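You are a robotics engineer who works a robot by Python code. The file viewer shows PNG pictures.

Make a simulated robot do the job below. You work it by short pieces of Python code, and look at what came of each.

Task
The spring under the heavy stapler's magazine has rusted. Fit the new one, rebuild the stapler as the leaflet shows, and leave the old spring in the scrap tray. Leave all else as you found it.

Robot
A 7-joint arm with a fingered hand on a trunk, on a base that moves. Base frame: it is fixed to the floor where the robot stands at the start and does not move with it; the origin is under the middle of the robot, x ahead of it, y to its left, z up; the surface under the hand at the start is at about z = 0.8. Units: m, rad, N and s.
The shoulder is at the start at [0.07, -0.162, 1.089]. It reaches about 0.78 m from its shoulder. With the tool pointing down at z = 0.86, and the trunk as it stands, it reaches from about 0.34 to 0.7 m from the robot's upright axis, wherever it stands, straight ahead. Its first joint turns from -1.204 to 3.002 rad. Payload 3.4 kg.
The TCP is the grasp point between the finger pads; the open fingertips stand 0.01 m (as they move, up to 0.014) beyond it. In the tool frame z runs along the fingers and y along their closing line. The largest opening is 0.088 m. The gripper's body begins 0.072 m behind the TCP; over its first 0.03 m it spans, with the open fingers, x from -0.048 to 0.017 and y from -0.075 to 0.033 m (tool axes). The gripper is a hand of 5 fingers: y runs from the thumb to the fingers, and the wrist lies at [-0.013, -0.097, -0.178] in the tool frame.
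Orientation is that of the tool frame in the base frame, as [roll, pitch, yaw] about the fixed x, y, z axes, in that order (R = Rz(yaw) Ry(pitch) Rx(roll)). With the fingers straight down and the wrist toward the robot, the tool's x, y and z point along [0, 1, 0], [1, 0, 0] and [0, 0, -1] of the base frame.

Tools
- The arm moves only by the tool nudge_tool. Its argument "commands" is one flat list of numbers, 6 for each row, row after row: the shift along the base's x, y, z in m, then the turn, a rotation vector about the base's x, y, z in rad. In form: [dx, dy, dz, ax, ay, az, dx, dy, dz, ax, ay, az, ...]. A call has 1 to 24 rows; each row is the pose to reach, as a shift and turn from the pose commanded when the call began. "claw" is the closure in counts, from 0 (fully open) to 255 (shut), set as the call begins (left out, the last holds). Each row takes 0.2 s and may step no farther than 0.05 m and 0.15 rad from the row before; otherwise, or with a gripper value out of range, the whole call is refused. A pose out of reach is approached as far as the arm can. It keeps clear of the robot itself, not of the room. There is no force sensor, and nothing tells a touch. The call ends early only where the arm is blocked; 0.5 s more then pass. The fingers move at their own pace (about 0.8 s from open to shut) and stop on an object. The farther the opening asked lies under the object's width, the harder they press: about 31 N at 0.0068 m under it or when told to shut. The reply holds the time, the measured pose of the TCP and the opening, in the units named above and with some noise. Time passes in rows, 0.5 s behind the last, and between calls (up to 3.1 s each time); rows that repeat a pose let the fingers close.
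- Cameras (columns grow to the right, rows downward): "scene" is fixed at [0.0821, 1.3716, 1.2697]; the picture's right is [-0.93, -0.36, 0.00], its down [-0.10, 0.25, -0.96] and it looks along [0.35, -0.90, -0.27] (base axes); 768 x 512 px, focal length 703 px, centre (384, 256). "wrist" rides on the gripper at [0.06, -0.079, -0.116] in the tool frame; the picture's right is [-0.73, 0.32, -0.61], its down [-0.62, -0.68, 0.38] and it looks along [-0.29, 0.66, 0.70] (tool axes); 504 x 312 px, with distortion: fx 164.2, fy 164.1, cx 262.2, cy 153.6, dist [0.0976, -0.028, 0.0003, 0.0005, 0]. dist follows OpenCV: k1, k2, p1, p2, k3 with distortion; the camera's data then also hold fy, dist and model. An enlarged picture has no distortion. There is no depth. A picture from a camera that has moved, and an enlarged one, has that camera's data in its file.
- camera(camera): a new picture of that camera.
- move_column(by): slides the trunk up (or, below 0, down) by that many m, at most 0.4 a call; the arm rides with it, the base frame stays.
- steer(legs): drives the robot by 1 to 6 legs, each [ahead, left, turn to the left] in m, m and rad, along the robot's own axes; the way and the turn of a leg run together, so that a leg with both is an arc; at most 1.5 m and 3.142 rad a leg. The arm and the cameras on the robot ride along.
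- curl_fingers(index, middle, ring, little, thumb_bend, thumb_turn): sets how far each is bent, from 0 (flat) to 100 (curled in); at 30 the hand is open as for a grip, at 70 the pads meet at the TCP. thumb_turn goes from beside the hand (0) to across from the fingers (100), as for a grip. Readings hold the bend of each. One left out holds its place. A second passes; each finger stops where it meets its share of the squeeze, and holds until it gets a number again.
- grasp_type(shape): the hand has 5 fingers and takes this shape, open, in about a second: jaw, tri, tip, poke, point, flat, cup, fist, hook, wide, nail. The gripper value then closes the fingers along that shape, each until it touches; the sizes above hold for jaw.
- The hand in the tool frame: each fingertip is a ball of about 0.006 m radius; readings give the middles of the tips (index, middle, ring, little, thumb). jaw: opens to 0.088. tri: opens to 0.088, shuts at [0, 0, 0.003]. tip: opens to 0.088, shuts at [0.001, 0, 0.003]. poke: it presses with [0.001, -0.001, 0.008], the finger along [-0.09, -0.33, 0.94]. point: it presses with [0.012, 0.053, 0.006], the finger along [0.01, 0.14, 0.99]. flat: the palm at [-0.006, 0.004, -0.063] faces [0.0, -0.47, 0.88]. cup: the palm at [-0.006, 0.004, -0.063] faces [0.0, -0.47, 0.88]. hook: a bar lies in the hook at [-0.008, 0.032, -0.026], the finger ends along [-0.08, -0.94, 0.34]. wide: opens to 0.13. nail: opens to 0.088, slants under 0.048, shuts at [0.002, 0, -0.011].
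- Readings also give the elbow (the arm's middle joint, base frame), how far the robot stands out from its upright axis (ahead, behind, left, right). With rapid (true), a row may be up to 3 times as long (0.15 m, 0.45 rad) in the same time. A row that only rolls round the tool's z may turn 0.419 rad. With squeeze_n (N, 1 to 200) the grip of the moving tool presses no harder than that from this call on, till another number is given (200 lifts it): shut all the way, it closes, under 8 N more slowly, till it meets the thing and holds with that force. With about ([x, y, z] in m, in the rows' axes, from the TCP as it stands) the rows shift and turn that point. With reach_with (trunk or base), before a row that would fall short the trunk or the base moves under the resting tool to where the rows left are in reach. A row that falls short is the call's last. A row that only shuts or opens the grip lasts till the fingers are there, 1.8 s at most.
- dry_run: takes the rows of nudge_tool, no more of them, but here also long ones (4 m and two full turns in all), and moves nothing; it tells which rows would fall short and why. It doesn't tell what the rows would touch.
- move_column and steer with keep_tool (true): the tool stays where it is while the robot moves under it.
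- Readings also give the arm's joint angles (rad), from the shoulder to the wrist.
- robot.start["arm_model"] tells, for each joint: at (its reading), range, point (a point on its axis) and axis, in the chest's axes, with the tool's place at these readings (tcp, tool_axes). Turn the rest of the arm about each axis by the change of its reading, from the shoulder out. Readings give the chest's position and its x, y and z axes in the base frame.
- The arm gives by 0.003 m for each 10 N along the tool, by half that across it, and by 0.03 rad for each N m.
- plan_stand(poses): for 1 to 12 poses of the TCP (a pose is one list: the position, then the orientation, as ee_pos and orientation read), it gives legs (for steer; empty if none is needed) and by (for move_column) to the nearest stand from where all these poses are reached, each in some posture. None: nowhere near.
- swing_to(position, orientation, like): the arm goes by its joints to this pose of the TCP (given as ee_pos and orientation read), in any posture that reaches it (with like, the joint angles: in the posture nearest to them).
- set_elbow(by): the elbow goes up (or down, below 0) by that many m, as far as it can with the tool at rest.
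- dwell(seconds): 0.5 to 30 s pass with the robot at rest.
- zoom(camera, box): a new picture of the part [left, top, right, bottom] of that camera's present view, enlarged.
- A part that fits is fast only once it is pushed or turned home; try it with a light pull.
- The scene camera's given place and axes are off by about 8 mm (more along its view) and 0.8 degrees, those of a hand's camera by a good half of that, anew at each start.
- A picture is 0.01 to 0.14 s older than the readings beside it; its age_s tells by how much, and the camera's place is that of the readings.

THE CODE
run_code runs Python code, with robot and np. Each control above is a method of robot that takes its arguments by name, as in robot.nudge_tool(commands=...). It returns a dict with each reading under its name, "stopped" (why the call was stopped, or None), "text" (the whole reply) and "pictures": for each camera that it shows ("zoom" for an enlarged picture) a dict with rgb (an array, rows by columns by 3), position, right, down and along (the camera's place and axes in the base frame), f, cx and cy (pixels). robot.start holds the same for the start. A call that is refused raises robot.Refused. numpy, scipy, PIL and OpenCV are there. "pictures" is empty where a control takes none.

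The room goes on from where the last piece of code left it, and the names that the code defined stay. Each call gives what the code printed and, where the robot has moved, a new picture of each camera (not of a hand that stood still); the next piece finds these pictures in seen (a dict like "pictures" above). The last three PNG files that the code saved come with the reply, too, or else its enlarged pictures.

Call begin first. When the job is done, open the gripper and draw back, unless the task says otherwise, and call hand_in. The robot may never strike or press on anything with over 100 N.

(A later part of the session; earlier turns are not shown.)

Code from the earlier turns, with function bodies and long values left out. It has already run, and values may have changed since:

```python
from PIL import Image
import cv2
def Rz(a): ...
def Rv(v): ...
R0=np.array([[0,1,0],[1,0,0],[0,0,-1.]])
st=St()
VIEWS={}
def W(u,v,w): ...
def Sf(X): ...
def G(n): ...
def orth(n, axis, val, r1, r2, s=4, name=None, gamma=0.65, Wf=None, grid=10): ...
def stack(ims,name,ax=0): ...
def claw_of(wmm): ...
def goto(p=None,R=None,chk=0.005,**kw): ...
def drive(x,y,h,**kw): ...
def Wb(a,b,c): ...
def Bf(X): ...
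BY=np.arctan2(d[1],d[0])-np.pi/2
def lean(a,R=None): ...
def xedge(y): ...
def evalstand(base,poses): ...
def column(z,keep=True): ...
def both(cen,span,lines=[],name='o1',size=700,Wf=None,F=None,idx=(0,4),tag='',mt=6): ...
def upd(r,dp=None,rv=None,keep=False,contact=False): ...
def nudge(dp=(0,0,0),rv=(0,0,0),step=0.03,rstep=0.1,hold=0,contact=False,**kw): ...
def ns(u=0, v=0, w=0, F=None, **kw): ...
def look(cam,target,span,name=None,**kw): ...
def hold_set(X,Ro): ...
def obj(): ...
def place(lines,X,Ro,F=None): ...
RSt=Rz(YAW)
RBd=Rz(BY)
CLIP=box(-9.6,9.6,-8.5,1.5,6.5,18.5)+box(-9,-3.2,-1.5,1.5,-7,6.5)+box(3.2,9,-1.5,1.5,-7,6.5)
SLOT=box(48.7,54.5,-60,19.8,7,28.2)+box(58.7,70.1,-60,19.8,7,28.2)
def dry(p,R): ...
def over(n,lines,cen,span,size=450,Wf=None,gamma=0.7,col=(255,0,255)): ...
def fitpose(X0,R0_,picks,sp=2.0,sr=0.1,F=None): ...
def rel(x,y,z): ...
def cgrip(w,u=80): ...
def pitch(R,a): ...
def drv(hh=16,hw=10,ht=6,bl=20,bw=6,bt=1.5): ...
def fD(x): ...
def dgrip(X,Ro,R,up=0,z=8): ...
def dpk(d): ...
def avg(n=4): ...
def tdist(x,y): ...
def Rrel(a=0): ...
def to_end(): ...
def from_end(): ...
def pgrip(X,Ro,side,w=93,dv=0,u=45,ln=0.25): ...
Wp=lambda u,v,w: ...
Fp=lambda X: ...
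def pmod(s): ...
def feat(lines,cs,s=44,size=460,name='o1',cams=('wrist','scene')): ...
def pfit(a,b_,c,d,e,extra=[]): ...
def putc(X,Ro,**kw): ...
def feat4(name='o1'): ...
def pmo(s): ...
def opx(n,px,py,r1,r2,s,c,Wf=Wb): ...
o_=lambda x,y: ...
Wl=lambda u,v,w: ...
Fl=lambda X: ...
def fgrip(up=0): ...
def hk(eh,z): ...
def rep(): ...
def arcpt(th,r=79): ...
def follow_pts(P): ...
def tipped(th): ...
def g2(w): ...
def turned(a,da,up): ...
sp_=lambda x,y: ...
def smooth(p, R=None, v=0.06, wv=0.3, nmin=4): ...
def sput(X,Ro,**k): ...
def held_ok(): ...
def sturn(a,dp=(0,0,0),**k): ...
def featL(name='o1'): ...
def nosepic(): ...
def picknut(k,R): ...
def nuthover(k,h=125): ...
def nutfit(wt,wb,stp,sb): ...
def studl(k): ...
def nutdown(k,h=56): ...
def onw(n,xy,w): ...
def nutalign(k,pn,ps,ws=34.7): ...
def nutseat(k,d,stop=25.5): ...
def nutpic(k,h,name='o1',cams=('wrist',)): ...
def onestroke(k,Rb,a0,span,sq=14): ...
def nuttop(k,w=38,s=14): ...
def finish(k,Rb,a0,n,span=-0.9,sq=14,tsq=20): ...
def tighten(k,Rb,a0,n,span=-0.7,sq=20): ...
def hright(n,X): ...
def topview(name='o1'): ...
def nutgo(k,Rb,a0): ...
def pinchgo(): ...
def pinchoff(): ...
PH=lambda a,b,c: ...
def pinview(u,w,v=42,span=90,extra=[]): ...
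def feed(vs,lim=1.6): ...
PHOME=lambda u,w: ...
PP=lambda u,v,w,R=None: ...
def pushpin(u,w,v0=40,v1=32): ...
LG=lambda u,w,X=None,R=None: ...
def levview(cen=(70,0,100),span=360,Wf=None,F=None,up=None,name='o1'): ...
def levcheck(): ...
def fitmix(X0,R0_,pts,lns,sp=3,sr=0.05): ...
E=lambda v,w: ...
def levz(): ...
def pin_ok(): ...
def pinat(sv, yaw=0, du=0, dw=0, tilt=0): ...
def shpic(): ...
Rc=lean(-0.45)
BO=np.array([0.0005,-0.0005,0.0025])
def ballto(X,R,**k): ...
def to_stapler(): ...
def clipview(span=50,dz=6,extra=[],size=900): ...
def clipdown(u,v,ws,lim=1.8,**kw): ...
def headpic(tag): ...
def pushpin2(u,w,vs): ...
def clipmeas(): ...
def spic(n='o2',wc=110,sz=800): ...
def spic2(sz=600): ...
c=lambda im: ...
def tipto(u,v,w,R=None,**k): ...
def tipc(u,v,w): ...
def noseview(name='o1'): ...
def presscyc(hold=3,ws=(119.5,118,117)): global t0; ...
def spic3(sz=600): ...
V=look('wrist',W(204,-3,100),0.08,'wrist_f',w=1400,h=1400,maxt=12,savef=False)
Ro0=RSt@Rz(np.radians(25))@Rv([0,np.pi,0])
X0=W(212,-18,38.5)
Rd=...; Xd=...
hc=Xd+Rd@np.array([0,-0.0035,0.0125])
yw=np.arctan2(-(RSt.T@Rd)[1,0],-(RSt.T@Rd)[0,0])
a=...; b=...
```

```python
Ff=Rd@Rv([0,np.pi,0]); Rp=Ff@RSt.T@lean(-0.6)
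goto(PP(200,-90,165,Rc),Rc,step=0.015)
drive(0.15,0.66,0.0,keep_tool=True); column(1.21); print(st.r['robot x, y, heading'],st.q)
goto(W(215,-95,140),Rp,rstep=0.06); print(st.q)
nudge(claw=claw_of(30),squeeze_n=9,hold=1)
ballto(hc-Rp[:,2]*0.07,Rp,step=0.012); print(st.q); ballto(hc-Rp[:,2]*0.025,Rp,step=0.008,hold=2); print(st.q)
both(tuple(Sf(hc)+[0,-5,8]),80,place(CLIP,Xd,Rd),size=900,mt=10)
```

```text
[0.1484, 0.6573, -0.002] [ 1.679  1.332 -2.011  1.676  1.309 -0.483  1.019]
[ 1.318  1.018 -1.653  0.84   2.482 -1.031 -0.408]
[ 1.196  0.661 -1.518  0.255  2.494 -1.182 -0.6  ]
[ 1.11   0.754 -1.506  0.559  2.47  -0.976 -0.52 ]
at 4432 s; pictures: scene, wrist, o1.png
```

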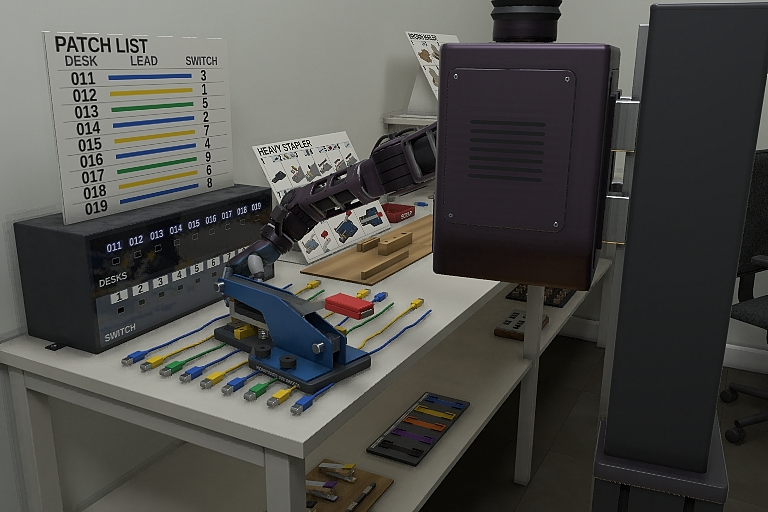

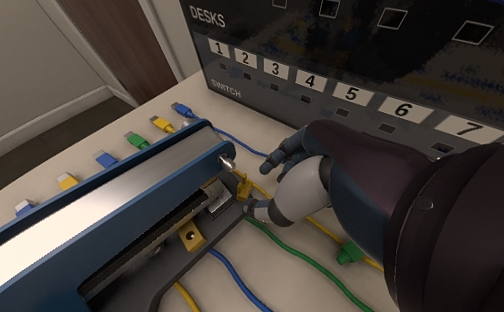

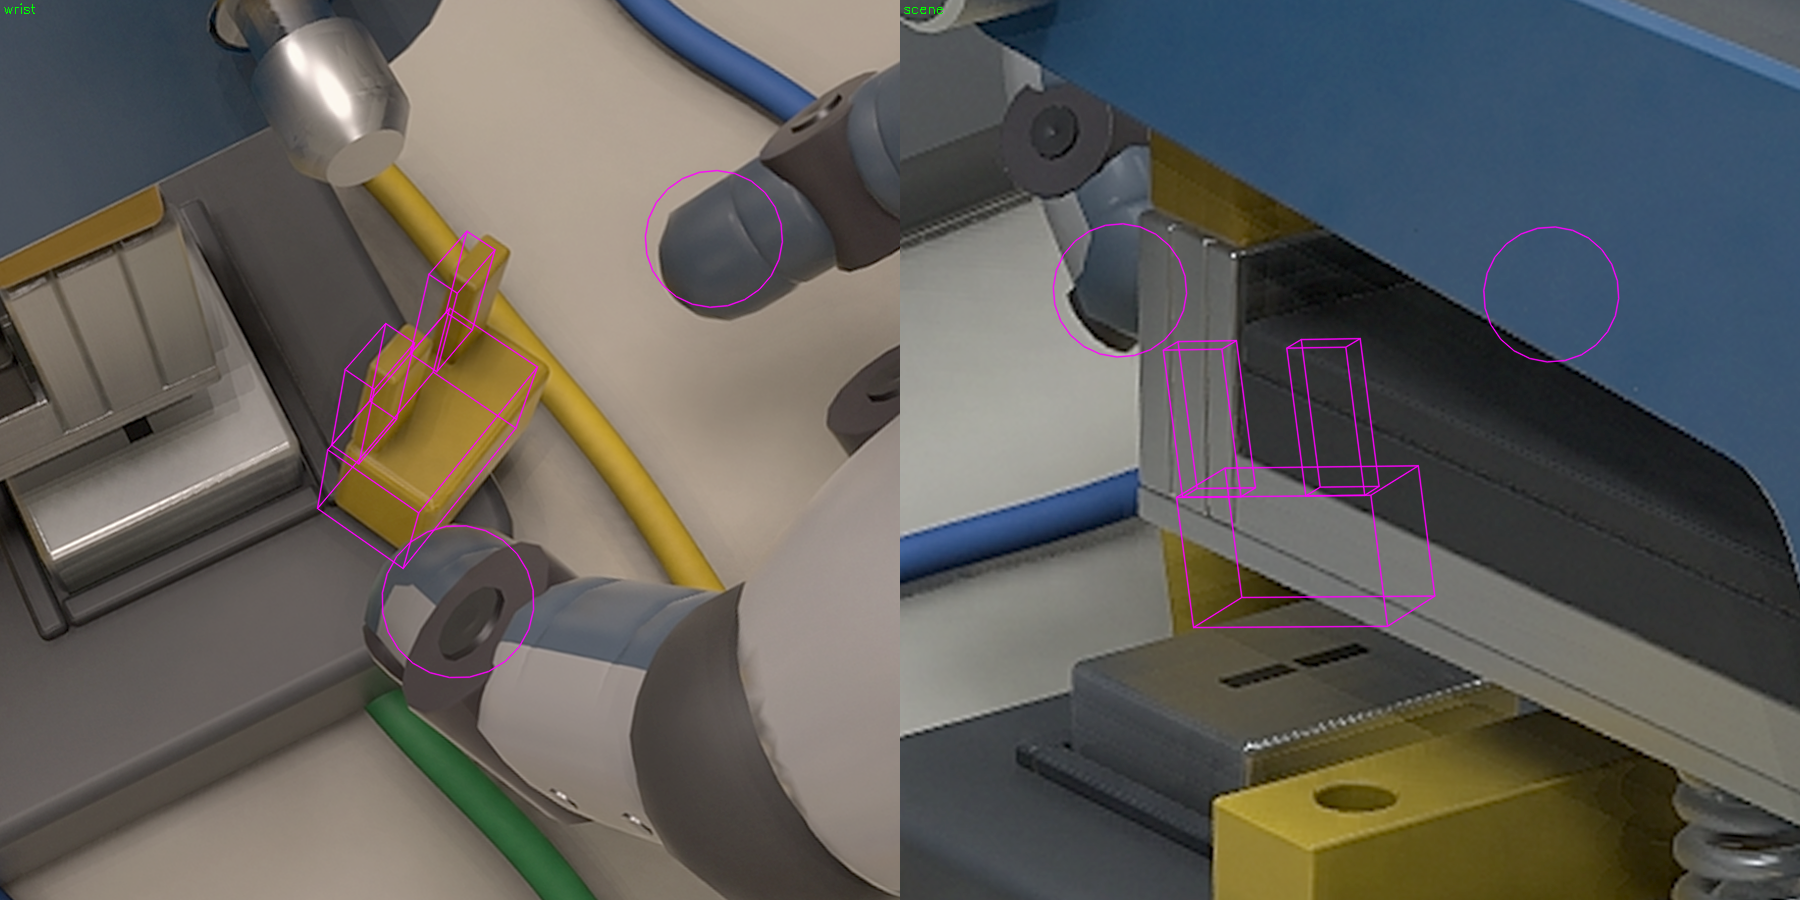

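```python
X1=Xd+np.array([0,0,-0.0017])+Rd@np.array([-0.0008,-0.0004,0])
Xd2,Rd2=fitpose(X1,Rd,[((9.6,1.5,18.5),'wrist',(335,505)),((9.6,1.5,6.5),'wrist',(345,453)),((9.6,-8.5,6.5),'wrist',(437,513)),((-9.6,-8.5,6.5),'wrist',(551,372)),((-9,1.5,-7),'wrist',(487,235)),((-9,-1.5,-7),'wrist',(512,251)),((9,1.5,-7),'wrist',(368,371))],sp=0.6,sr=0.03)
hc2=Xd2+Rd2@np.array([0,-0.0035,0.0125]); print(Sf(hc2))
tgt=hc2+Rd2@np.array([0,-0.0003,-0.0012])
ballto(tgt-Rp[:,2]*0.010,Rp,step=0.005); ballto(tgt,Rp,step=0.0025,hold=2); print(st.q,st.dev*1000)
both(tuple(Sf(hc2)+[0,-2,4]),64,place(CLIP,Xd2,Rd2),size=900,mt=10)
```

```text
shift [ 0.85 -0.22  0.01] rot deg [ 0.41  0.52 -0.04] res mm [-0.15  0.28  0.1  -0.25 -0.07  0.01  0.13 -0.27 -0.14  0.    0.11  0.22 -0.13  0.04]
[214.1732 -21.2563  26.5114]
[ 1.065  0.731 -1.485  0.565  2.468 -0.932 -0.534] [-0.005   0.3348 -0.6136]
at 4435 s; pictures: scene, wrist, o1.png
```

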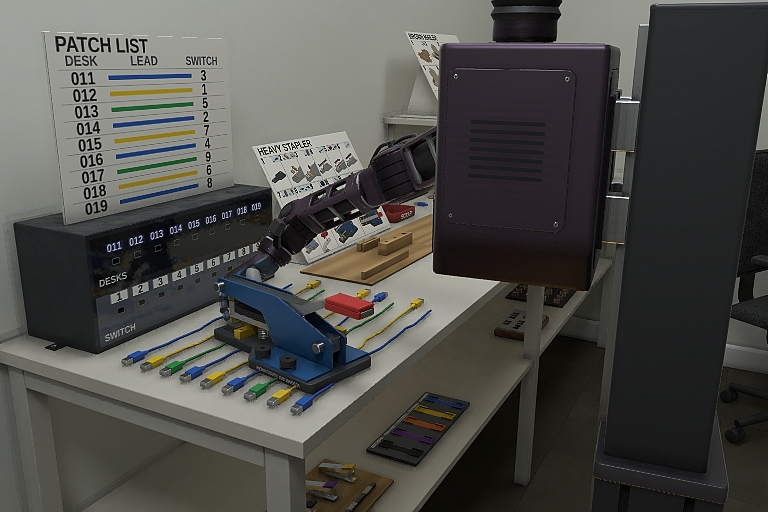

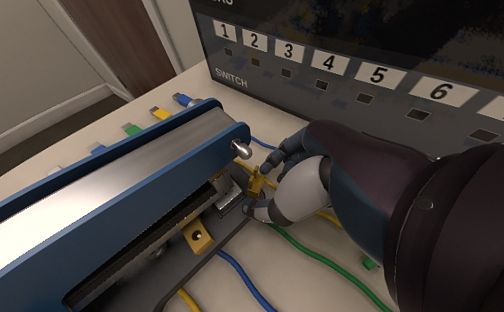

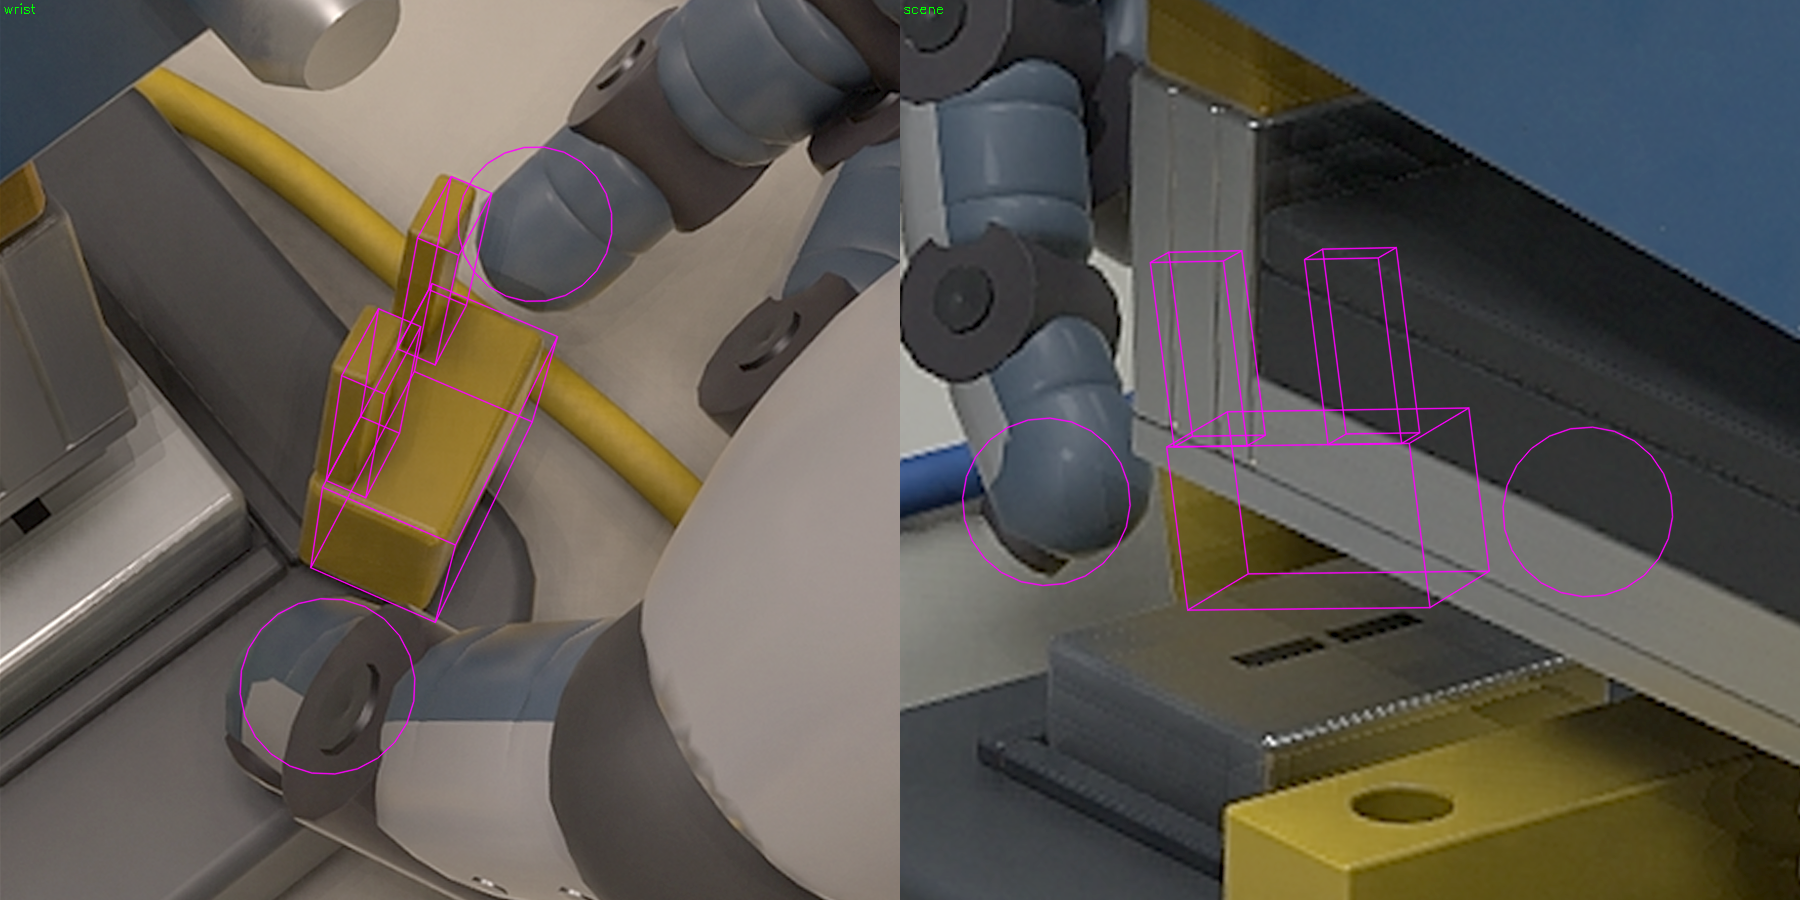

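```python
nudge(Ff@np.array([0.0007,0.0010,-0.0007]),hold=2)
nudge(claw=255,squeeze_n=9,hold=7,contact=True)
T=np.array(st.r['fingertips']); print((T*1000).round(1)[[0,4]], st.dev*1000); pin_ok()
hold_set(Xd2+Ff@np.array([0.0003,0.0008,0]),Rd2); print(st.held[0]*1000)
nudge(-Rp[:,2]*0.008,step=0.002); nudge(-Rp[:,2]*0.03,step=0.006,hold=1); pin_ok()
X,Ro=obj(); both(tuple(Sf(X)+[0,0,-5]),64,place(CLIP,X,Ro),size=900,mt=10,idx=(),tag='_c')
```

```text
[[  0.6  13.9   2.9]
 [ -0.1 -12.9   1.1]] [-0.0786  0.1809  0.9236]
[ 9.9968 -0.8282 -5.5001]
at 4440 s; pictures: scene, wrist, o1.png
```

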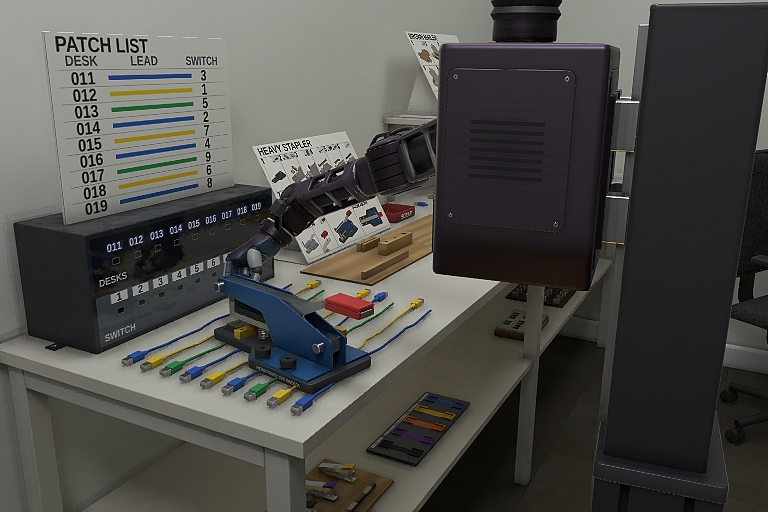

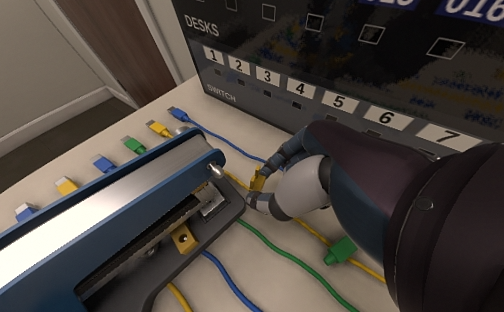

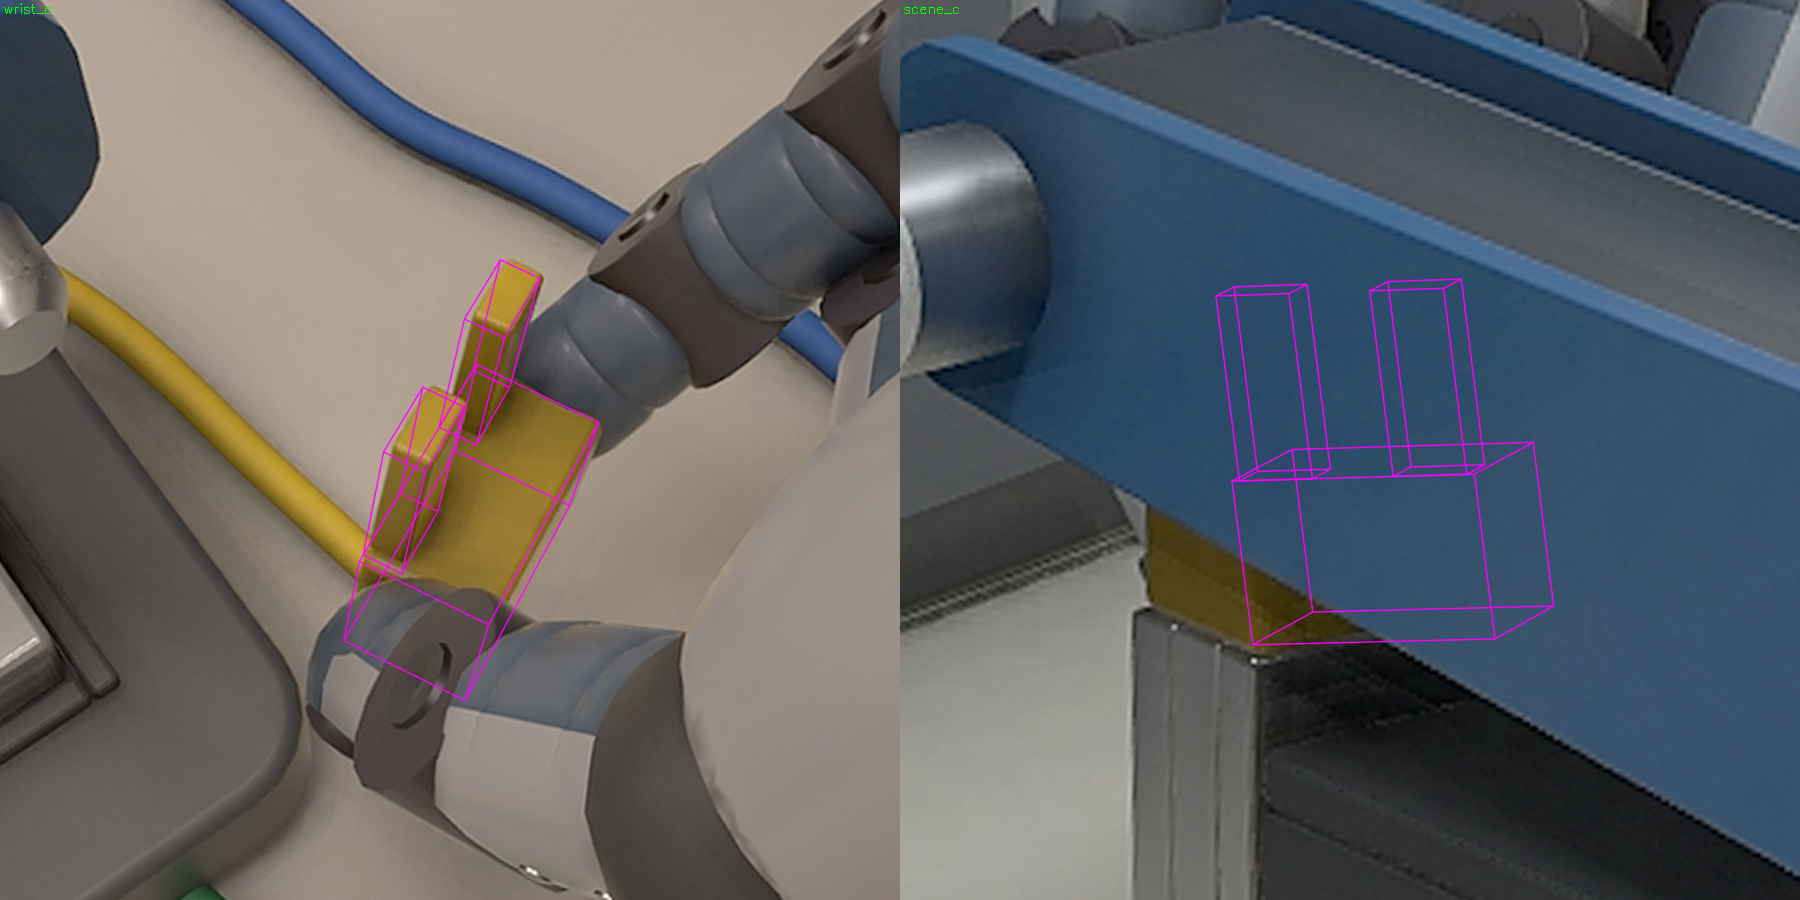

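```python
smooth(st.p+RSt@np.array([0,-0.035,0.03]),v=0.05); smooth(W(170,-110,170),Rz(0.2)@lean(-0.35),v=0.1,wv=0.4); pin_ok(); print(st.q)
print(BY, R0)
print([ (np.array(l).min(0).round(0).tolist(),np.array(l).max(0).round(0).tolist()) for l in SLOT[:3]], np.concatenate([np.array(l) for l in SLOT]).min(0), np.concatenate([np.array(l) for l in SLOT]).max(0))
for n in ('B1','B2','B3'): print(n,Bf(VIEWS[n]['position']).round(0))
a=orth('B1','w',4,(-160,130),(-130,190),s=3,Wf=Wb,grid=20); b=orth('B2','w',4,(-160,130),(-130,190),s=3,Wf=Wb,grid=20)
stack([a,b],'o1',1)
```

```text
[ 1.442  1.426 -1.682  1.721  1.489 -0.62   0.586]
-0.13802702123806188 [[ 0.  1.  0.]
 [ 1.  0.  0.]
 [ 0.  0. -1.]]
[([49.0, -60.0, 7.0], [49.0, -60.0, 28.0]), ([49.0, -60.0, 7.0], [49.0, 20.0, 7.0]), ([49.0, -60.0, 7.0], [54.0, -60.0, 7.0])] [ 48.7 -60.    7. ] [70.1 19.8 28.2]
B1 [-111.   77.  292.]
B2 [-65. -90. 281.]
B3 [-218. -247.  342.]
at 4445 s; pictures: scene, wrist, o1.png
```

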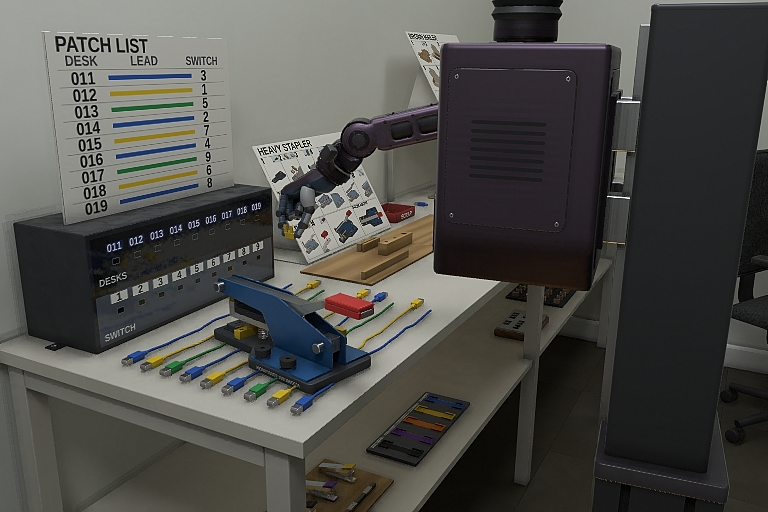

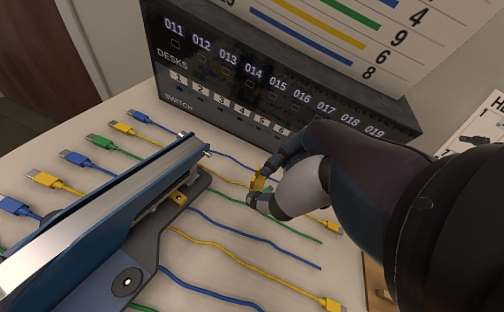

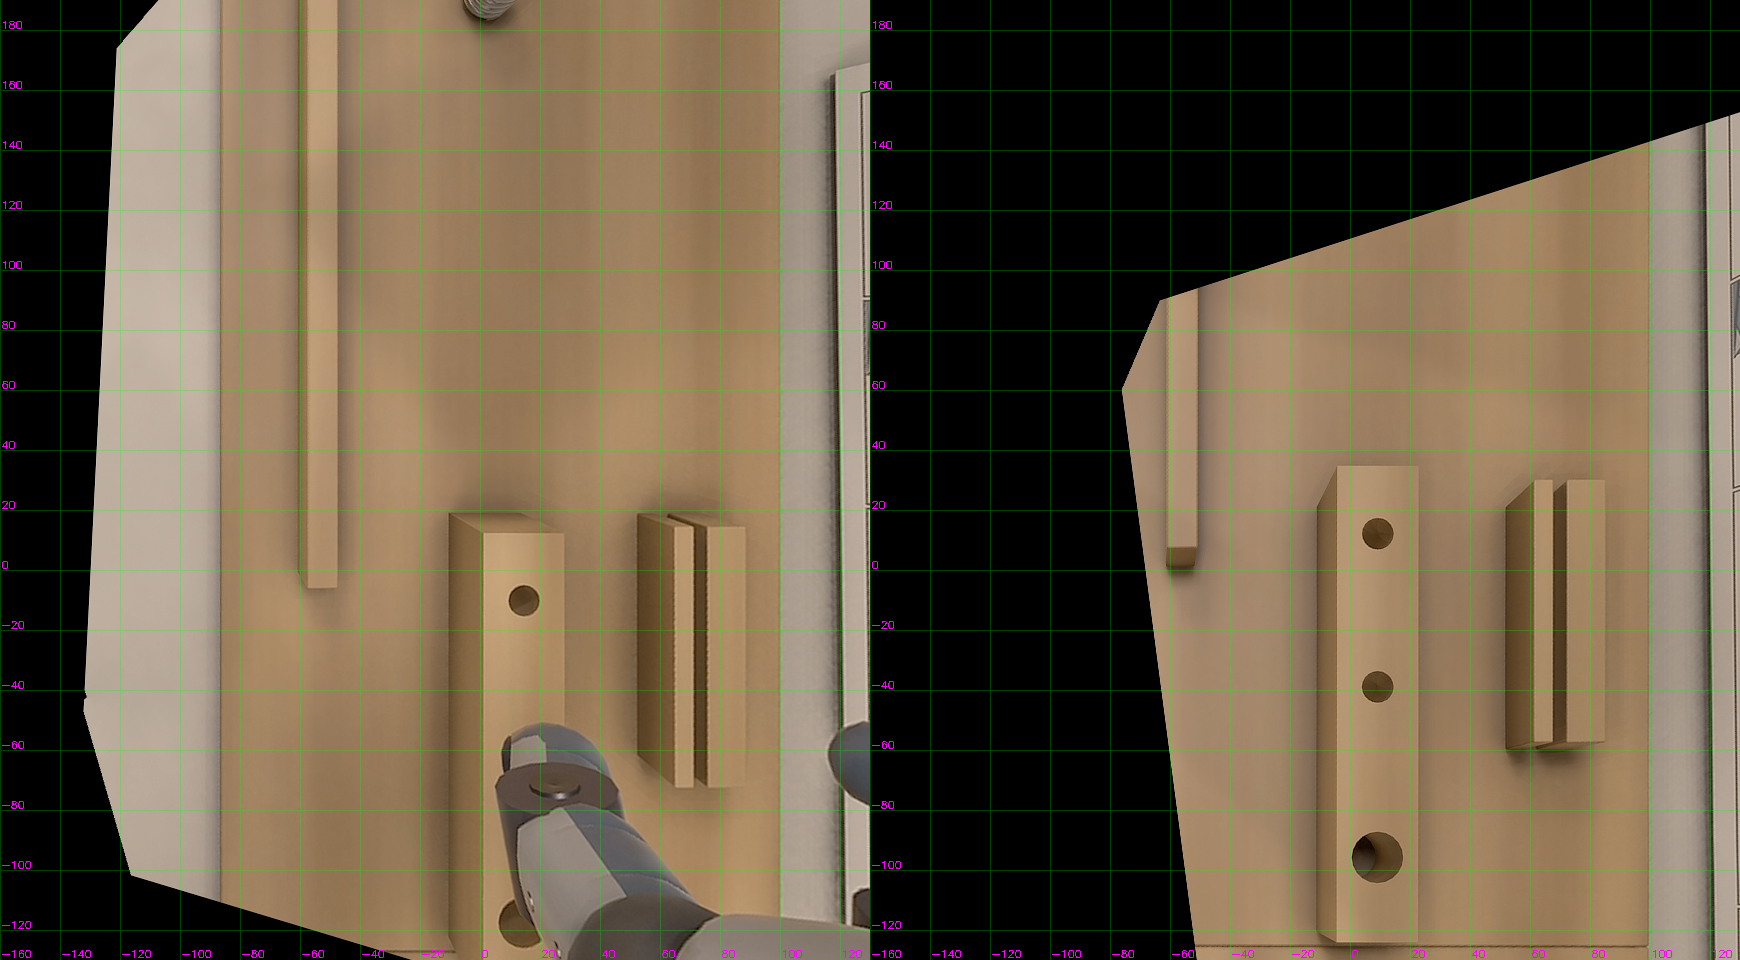

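```python
RB=lambda psi,a: Rz(BY+np.radians(psi))@Rv([-a,0,0])@R0
Pq=Wb(0,130,14); print(Pq)
res={}
for nm,R in [('place-90',RB(-90,0.25)),('place-70',RB(-70,0.3)),('place-50',RB(-50,0.35)),('pick90',RB(90,0.85)),('pick110',RB(110,0.85)),('pick130',RB(130,0.8))]:
    out=[]
    for by in (-0.05,0.1,0.25,0.4):
        for h in (-0.5,0,0.5):
            for z in (1.1,1.25):
                bx=xedge(by)-0.29
                b=(round(bx,3),by,h,z); e=evalstand(b,[(Pq,R),(Pq+[0,0,0.06],R)]); out.append((min(e),b))
    out.sort(reverse=True); print(nm,out[:4])
```

```text
[ 0.6627 -0.0616  0.814 ]
place-90 [(0.08, (0.118, 0.4, 0.5, 1.1)), (0.05, (0.099, 0.25, 0.5, 1.25)), (0.0, (0.08, 0.1, 0.5, 1.25)), (-0.71, (0.118, 0.4, 0.5, 1.25))]
place-70 [(0.25, (0.118, 0.4, 0.5, 1.25)), (0.08, (0.099, 0.25, 0.5, 1.25)), (0.05, (0.08, 0.1, 0.5, 1.25)), (0.04, (0.118, 0.4, 0, 1.1))]
place-50 [(0.43, (0.118, 0.4, 0.5, 1.1)), (0.36, (0.118, 0.4, 0.5, 1.25)), (0.17, (0.118, 0.4, 0, 1.25)), (0.14, (0.099, 0.25, 0, 1.25))]
pick90 [(0.94, (0.08, 0.1, 0, 1.25)), (0.8, (0.061, -0.05, 0, 1.25)), (0.78, (0.08, 0.1, 0.5, 1.25)), (0.75, (0.099, 0.25, 0, 1.1))]
pick110 [(0.91, (0.08, 0.1, 0.5, 1.25)), (0.9, (0.061, -0.05, 0.5, 1.25)), (0.81, (0.061, -0.05, 0, 1.1)), (0.68, (0.08, 0.1, 0.5, 1.1))]
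pick130 [(0.78, (0.061, -0.05, 0.5, 1.25)), (0.55, (0.061, -0.05, 0.5, 1.1)), (0.49, (0.08, 0.1, 0.5, 1.25)), (0.48, (0.061, -0.05, 0, 1.1))]
at 4445 s; pictures: none, as the robot has not moved
```

```python
Pq=Wb(0,160,16)
for a in (0.35,0.5,0.65):
    R=RB(-55,a); print(a,[(b,evalstand(b,[(Pq,R),(Pq+[0,0,0.06],R)])) for b in [(0.118,0.4,0.5,1.2),(0.118,0.4,0.3,1.2),(0.11,0.34,0.4,1.2),(0.12,0.44,0.2,1.15),(0.12,0.44,0.4,1.15)]])
column(1.25); smooth(rel(0.50,-0.25,1.03),Rrel(-0.3),v=0.1,wv=0.4); pin_ok(); print(st.q)
drive(0.10,0.55,0.05); drive(0.115,0.40,0.3); pin_ok(); print(st.r['robot x, y, heading'],Bf(st.p),st.q)
```

```text
0.35 [((0.118, 0.4, 0.5, 1.2), [0.27, 0.11]), ((0.118, 0.4, 0.3, 1.2), [0.22, 0.12]), ((0.11, 0.34, 0.4, 1.2), [0.16, 0.05]), ((0.12, 0.44, 0.2, 1.15), [0.19, 0.1]), ((0.12, 0.44, 0.4, 1.15), [0.2, 0.04])]
0.5 [((0.118, 0.4, 0.5, 1.2), [0.2, 0.05]), ((0.118, 0.4, 0.3, 1.2), [0.17, 0.08]), ((0.11, 0.34, 0.4, 1.2), [0.12, 0.02]), ((0.12, 0.44, 0.2, 1.15), [0.14, 0.06]), ((0.12, 0.44, 0.4, 1.15), [0.14, 0.01])]
0.65 [((0.118, 0.4, 0.5, 1.2), [0.15, 0.03]), ((0.118, 0.4, 0.3, 1.2), [0.12, 0.04]), ((0.11, 0.34, 0.4, 1.2), [0.07, 0.0]), ((0.12, 0.44, 0.2, 1.15), [0.1, 0.02]), ((0.12, 0.44, 0.4, 1.15), [0.1, 0.0])]
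[ 1.51   1.117 -1.651  2.065  0.84  -1.295  1.377]
[0.1127, 0.4032, 0.291] [-47.1004 495.1664 230.701 ] [ 1.51   1.117 -1.651  2.065  0.84  -1.293  1.375]
at 4453 s; pictures: scene, wrist
```

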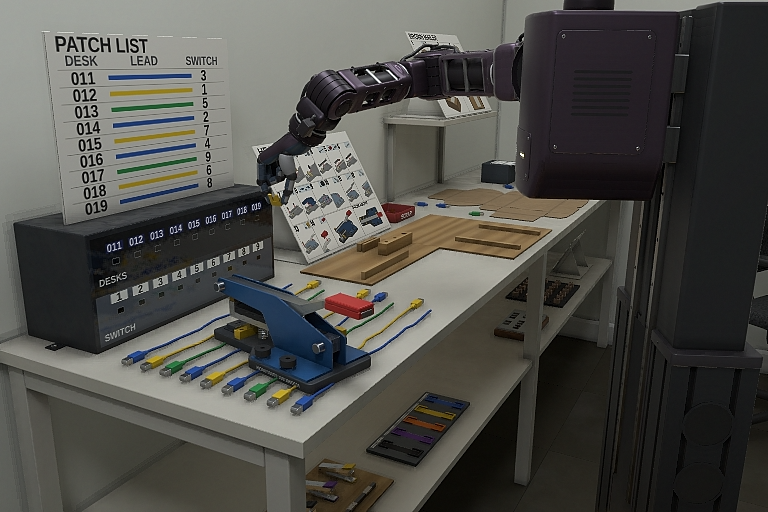

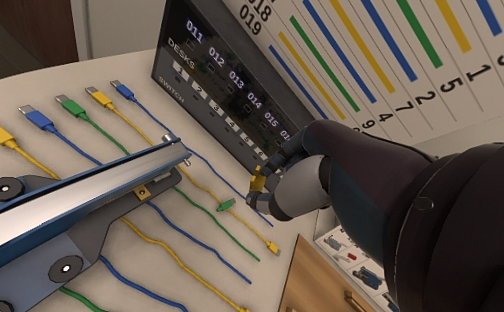

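```python
Rpl=RB(-55,0.35)
smooth(Wb(-20,180,150),RB(-30,0.1),v=0.12,wv=0.4); pin_ok(); print(st.q)
smooth(Wb(-5,162,85),RB(-50,0.2),v=0.08,wv=0.4); pin_ok(); print(st.q)
print(dry(Wb(0,160,45)-Rpl@BO,Rpl)); print(dry(Wb(0,160,16)-Rpl@BO,Rpl))
```

```text
[ 1.246  1.548 -1.67   1.684  0.782 -1.038  1.419]
[ 1.145  1.272 -1.717  1.309  0.846 -1.155  1.646]
every row is in reach
fingertips at the last pose, as now bent (base frame): [[0.673, -0.045, 0.846], [0.676, -0.025, 0.897], [0.665, -0.028, 0.907], [0.657, -0.031, 0.914], [0.662, -0.02, 0.846]]
every row is in reach
fingertips at the last pose, as now bent (base frame): [[0.673, -0.045, 0.817], [0.676, -0.025, 0.868], [0.665, -0.028, 0.878], [0.657, -0.031, 0.885], [0.662, -0.02, 0.817]]
at 4459 s; pictures: scene, wrist
```

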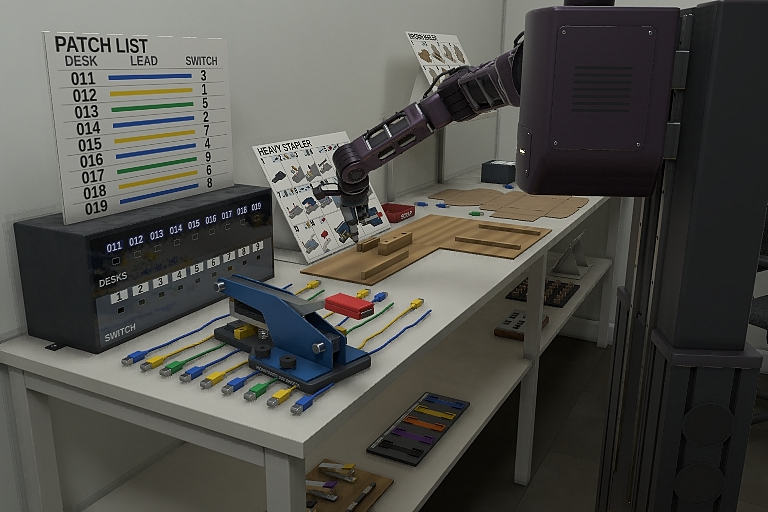

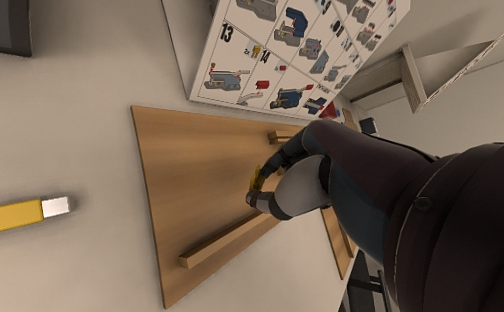

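```python
Rpl=RB(-55,0.45)
print(dry(Wb(0,160,16)-Rpl@BO,Rpl))
smooth(Wb(0,160,45)-Rpl@BO,Rpl,v=0.05); pin_ok(); smooth(Wb(0,160,20)-Rpl@BO,Rpl,v=0.03); pin_ok(); print(st.q)
X,Ro=obj(); low=min(min(p[2] for p in l) for l in place(CLIP,X,Ro,Bf)); print('lowest',low,(RBd.T@Ro).round(2))
both((0,160,18),60,place(CLIP,X,Ro,Bf),Wf=Wb,F=Bf,size=900,mt=10,idx=(),tag='_c')
```

```text
every row is in reach
fingertips at the last pose, as now bent (base frame): [[0.673, -0.045, 0.817], [0.68, -0.023, 0.866], [0.67, -0.025, 0.878], [0.664, -0.028, 0.886], [0.662, -0.02, 0.817]]
[ 1.016  0.881 -1.716  0.668  0.983 -1.18   1.4  ]
lowest 12.144068602665701 [[-0.57  0.41 -0.71]
 [ 0.82  0.29 -0.49]
 [ 0.01 -0.86 -0.5 ]]
at 4463 s; pictures: scene, wrist, o1.png
```

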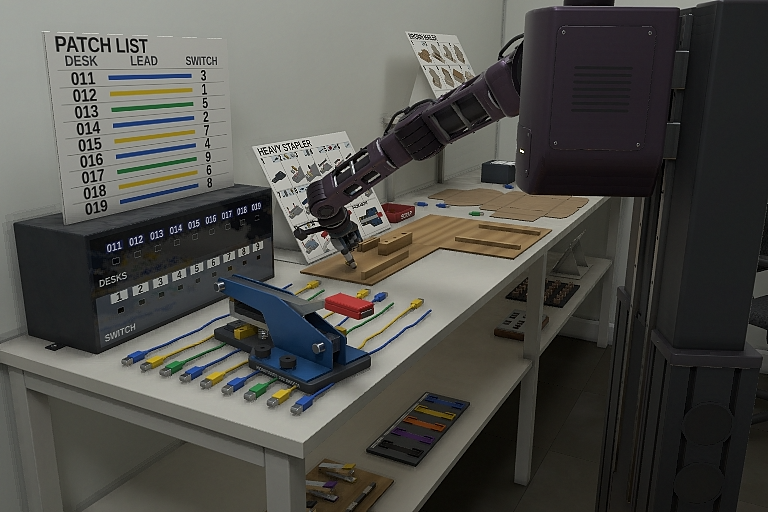

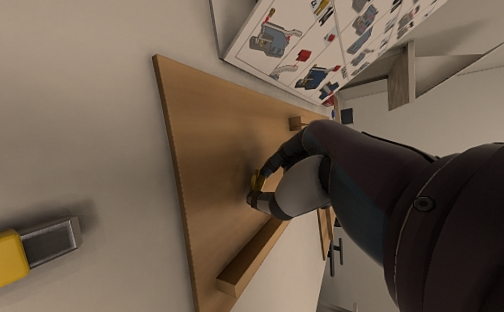

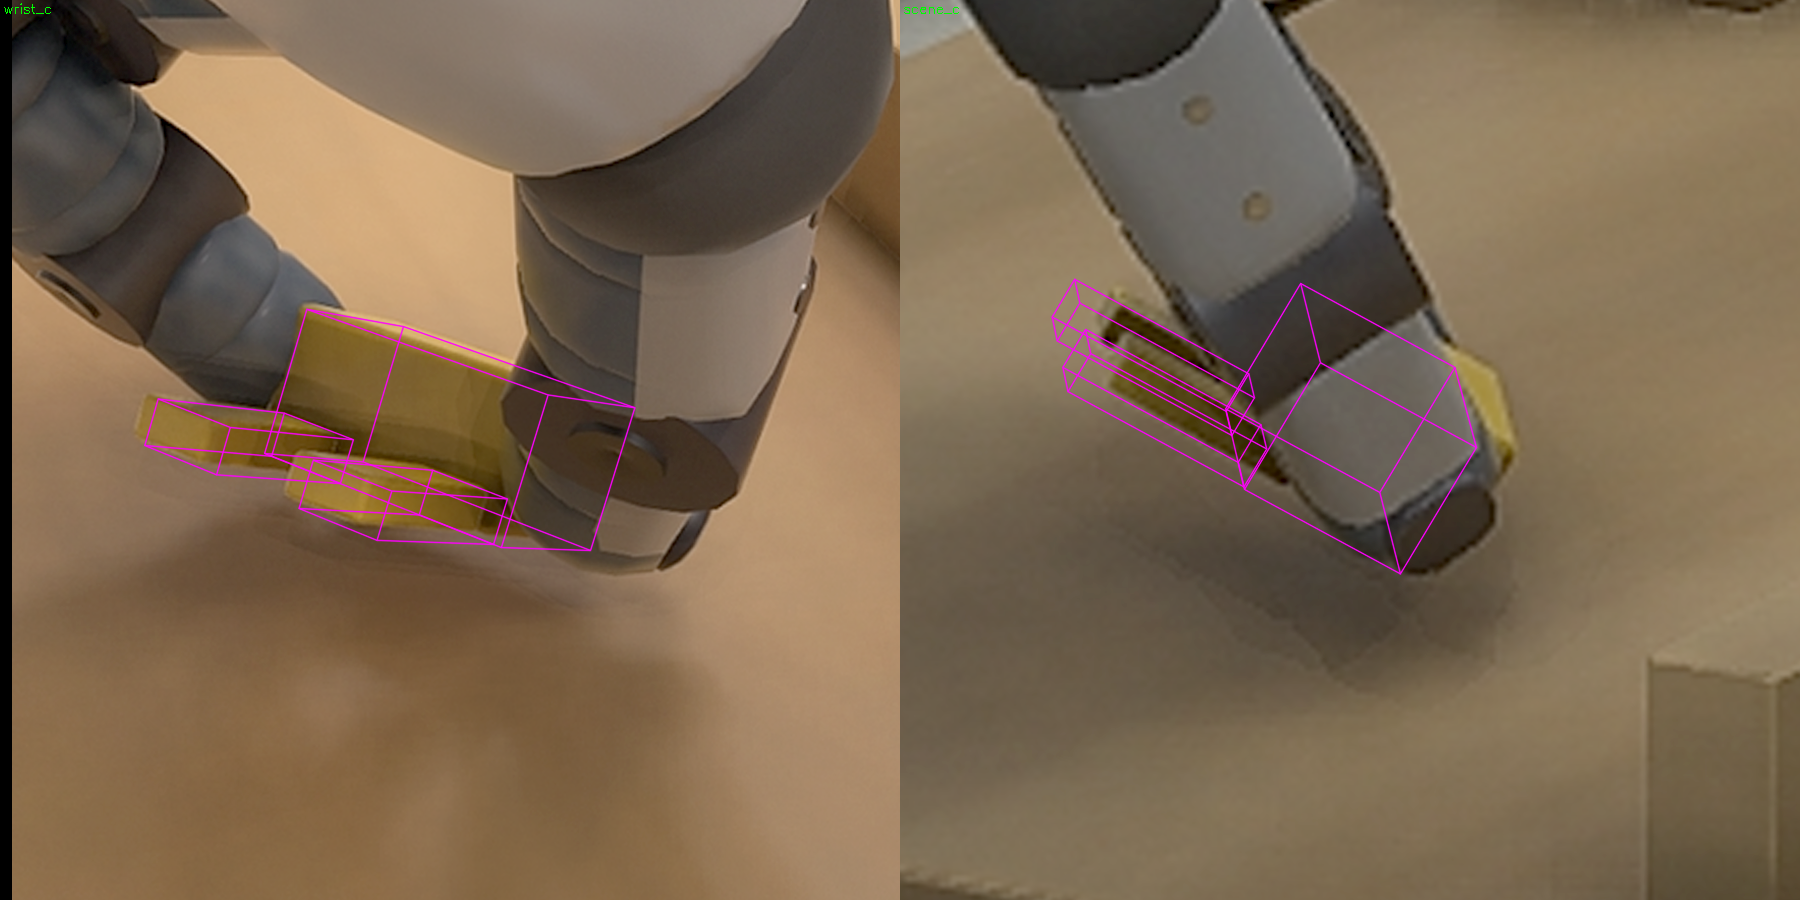

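```python
for k in range(3):
    ns(0,0,-1.5,F=BY,step=0.001,hold=1,contact=True); print((st.dev*1000).round(1))
    if st.dev[2]>0.0017: break
nudge(claw=claw_of(30),hold=4,contact=True); ns(0,0,12,F=BY,step=0.004); nudge(hold=1)
goto(Wb(-5,150,70),RB(-40,0.0),step=0.015,hold=1); print(st.q)
V=look('wrist',Wb(2,160,12),0.06,'E1',w=900,h=900,maxt=10,savef=False); print(Bf(V['position']))
V=look('scene',Wb(2,160,12),0.06,'E2',w=700,h=700,maxt=10,savef=False)
stack([over('E1',[],(2,160,12),58,850,Wb),over('E2',[],(2,160,12),58,850,Wb)],'o1',1)
```

```text
[-0.1  0.5  0.6]
[-0.3  0.1  1. ]
[ 0.1 -0.1  0.2]
[ 0.991  1.398 -1.653  1.37   0.75  -0.782  1.684]
[-28.4459 248.8722 192.8845]
at 4471 s; pictures: scene, wrist, o1.png
```

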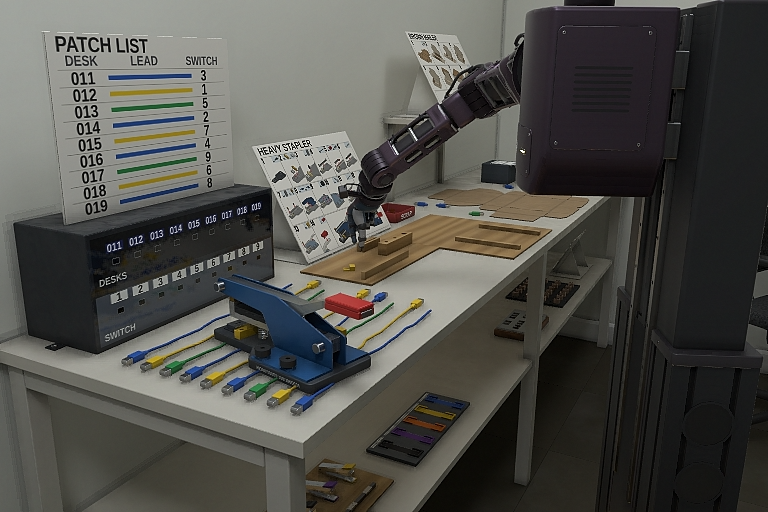

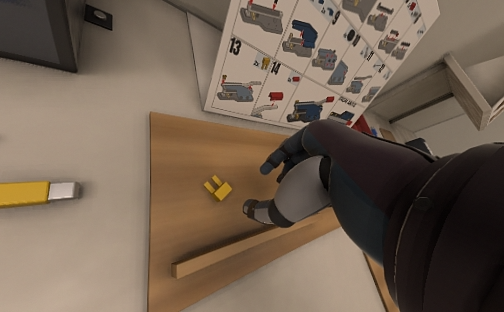

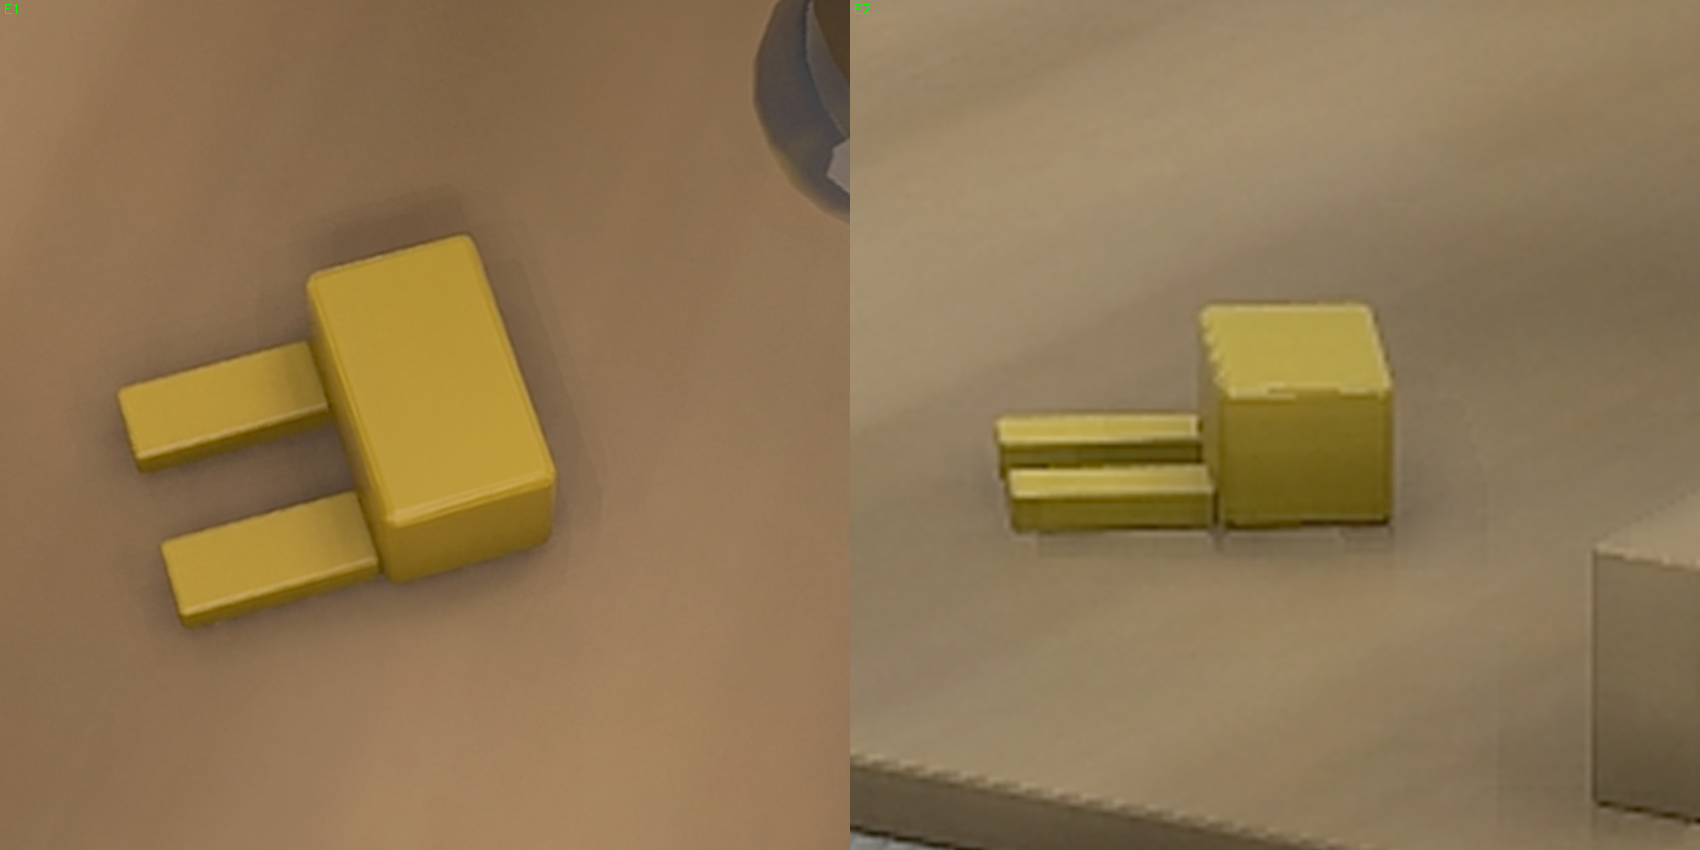

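```python
Vs=G('SC1')
def like_SC1(n):
    V=G(n); h,w=Vs['rgb'].shape[:2]
    K=lambda V: np.array([[V['f'],0,V['cx']],[0,V['f'],V['cy']],[0,0,1]])@np.array([V['right'],V['down'],V['along']])
    H=K(Vs)@np.linalg.inv(K(V)); return cv2.warpPerspective(np.asarray(V['rgb']),H,(w,h),flags=cv2.INTER_CUBIC)
def cmp(box=(230,60,1330,880),z=1.7,name='o1'):
    look('scene',W(60,0,70),0.36,'scene_fin',w=1500,h=1100,savef=False)
    a=np.asarray(Vs['rgb']); b=like_SC1('scene_fin'); g=lambda x: 255*(cv2.cvtColor(x,cv2.COLOR_RGB2GRAY)/255.)**0.55
    ga,gb=g(a),g(b); gb*=ga[100:800,300:1200].mean()/gb[100:800,300:1200].mean()
    im=np.clip(np.dstack([ga,gb,gb]),0,255).astype(np.uint8)[box[1]:box[3],box[0]:box[2]]
    Image.fromarray(cv2.resize(im,None,fx=z,fy=z,interpolation=cv2.INTER_CUBIC)).save(name+'.png'); return a,b
a,b=cmp()
stack([a[60:880,230:1230],b[60:880,230:1230]],'o2',1)
```

```text
at 4471 s; pictures: o1.png, o2.png
```

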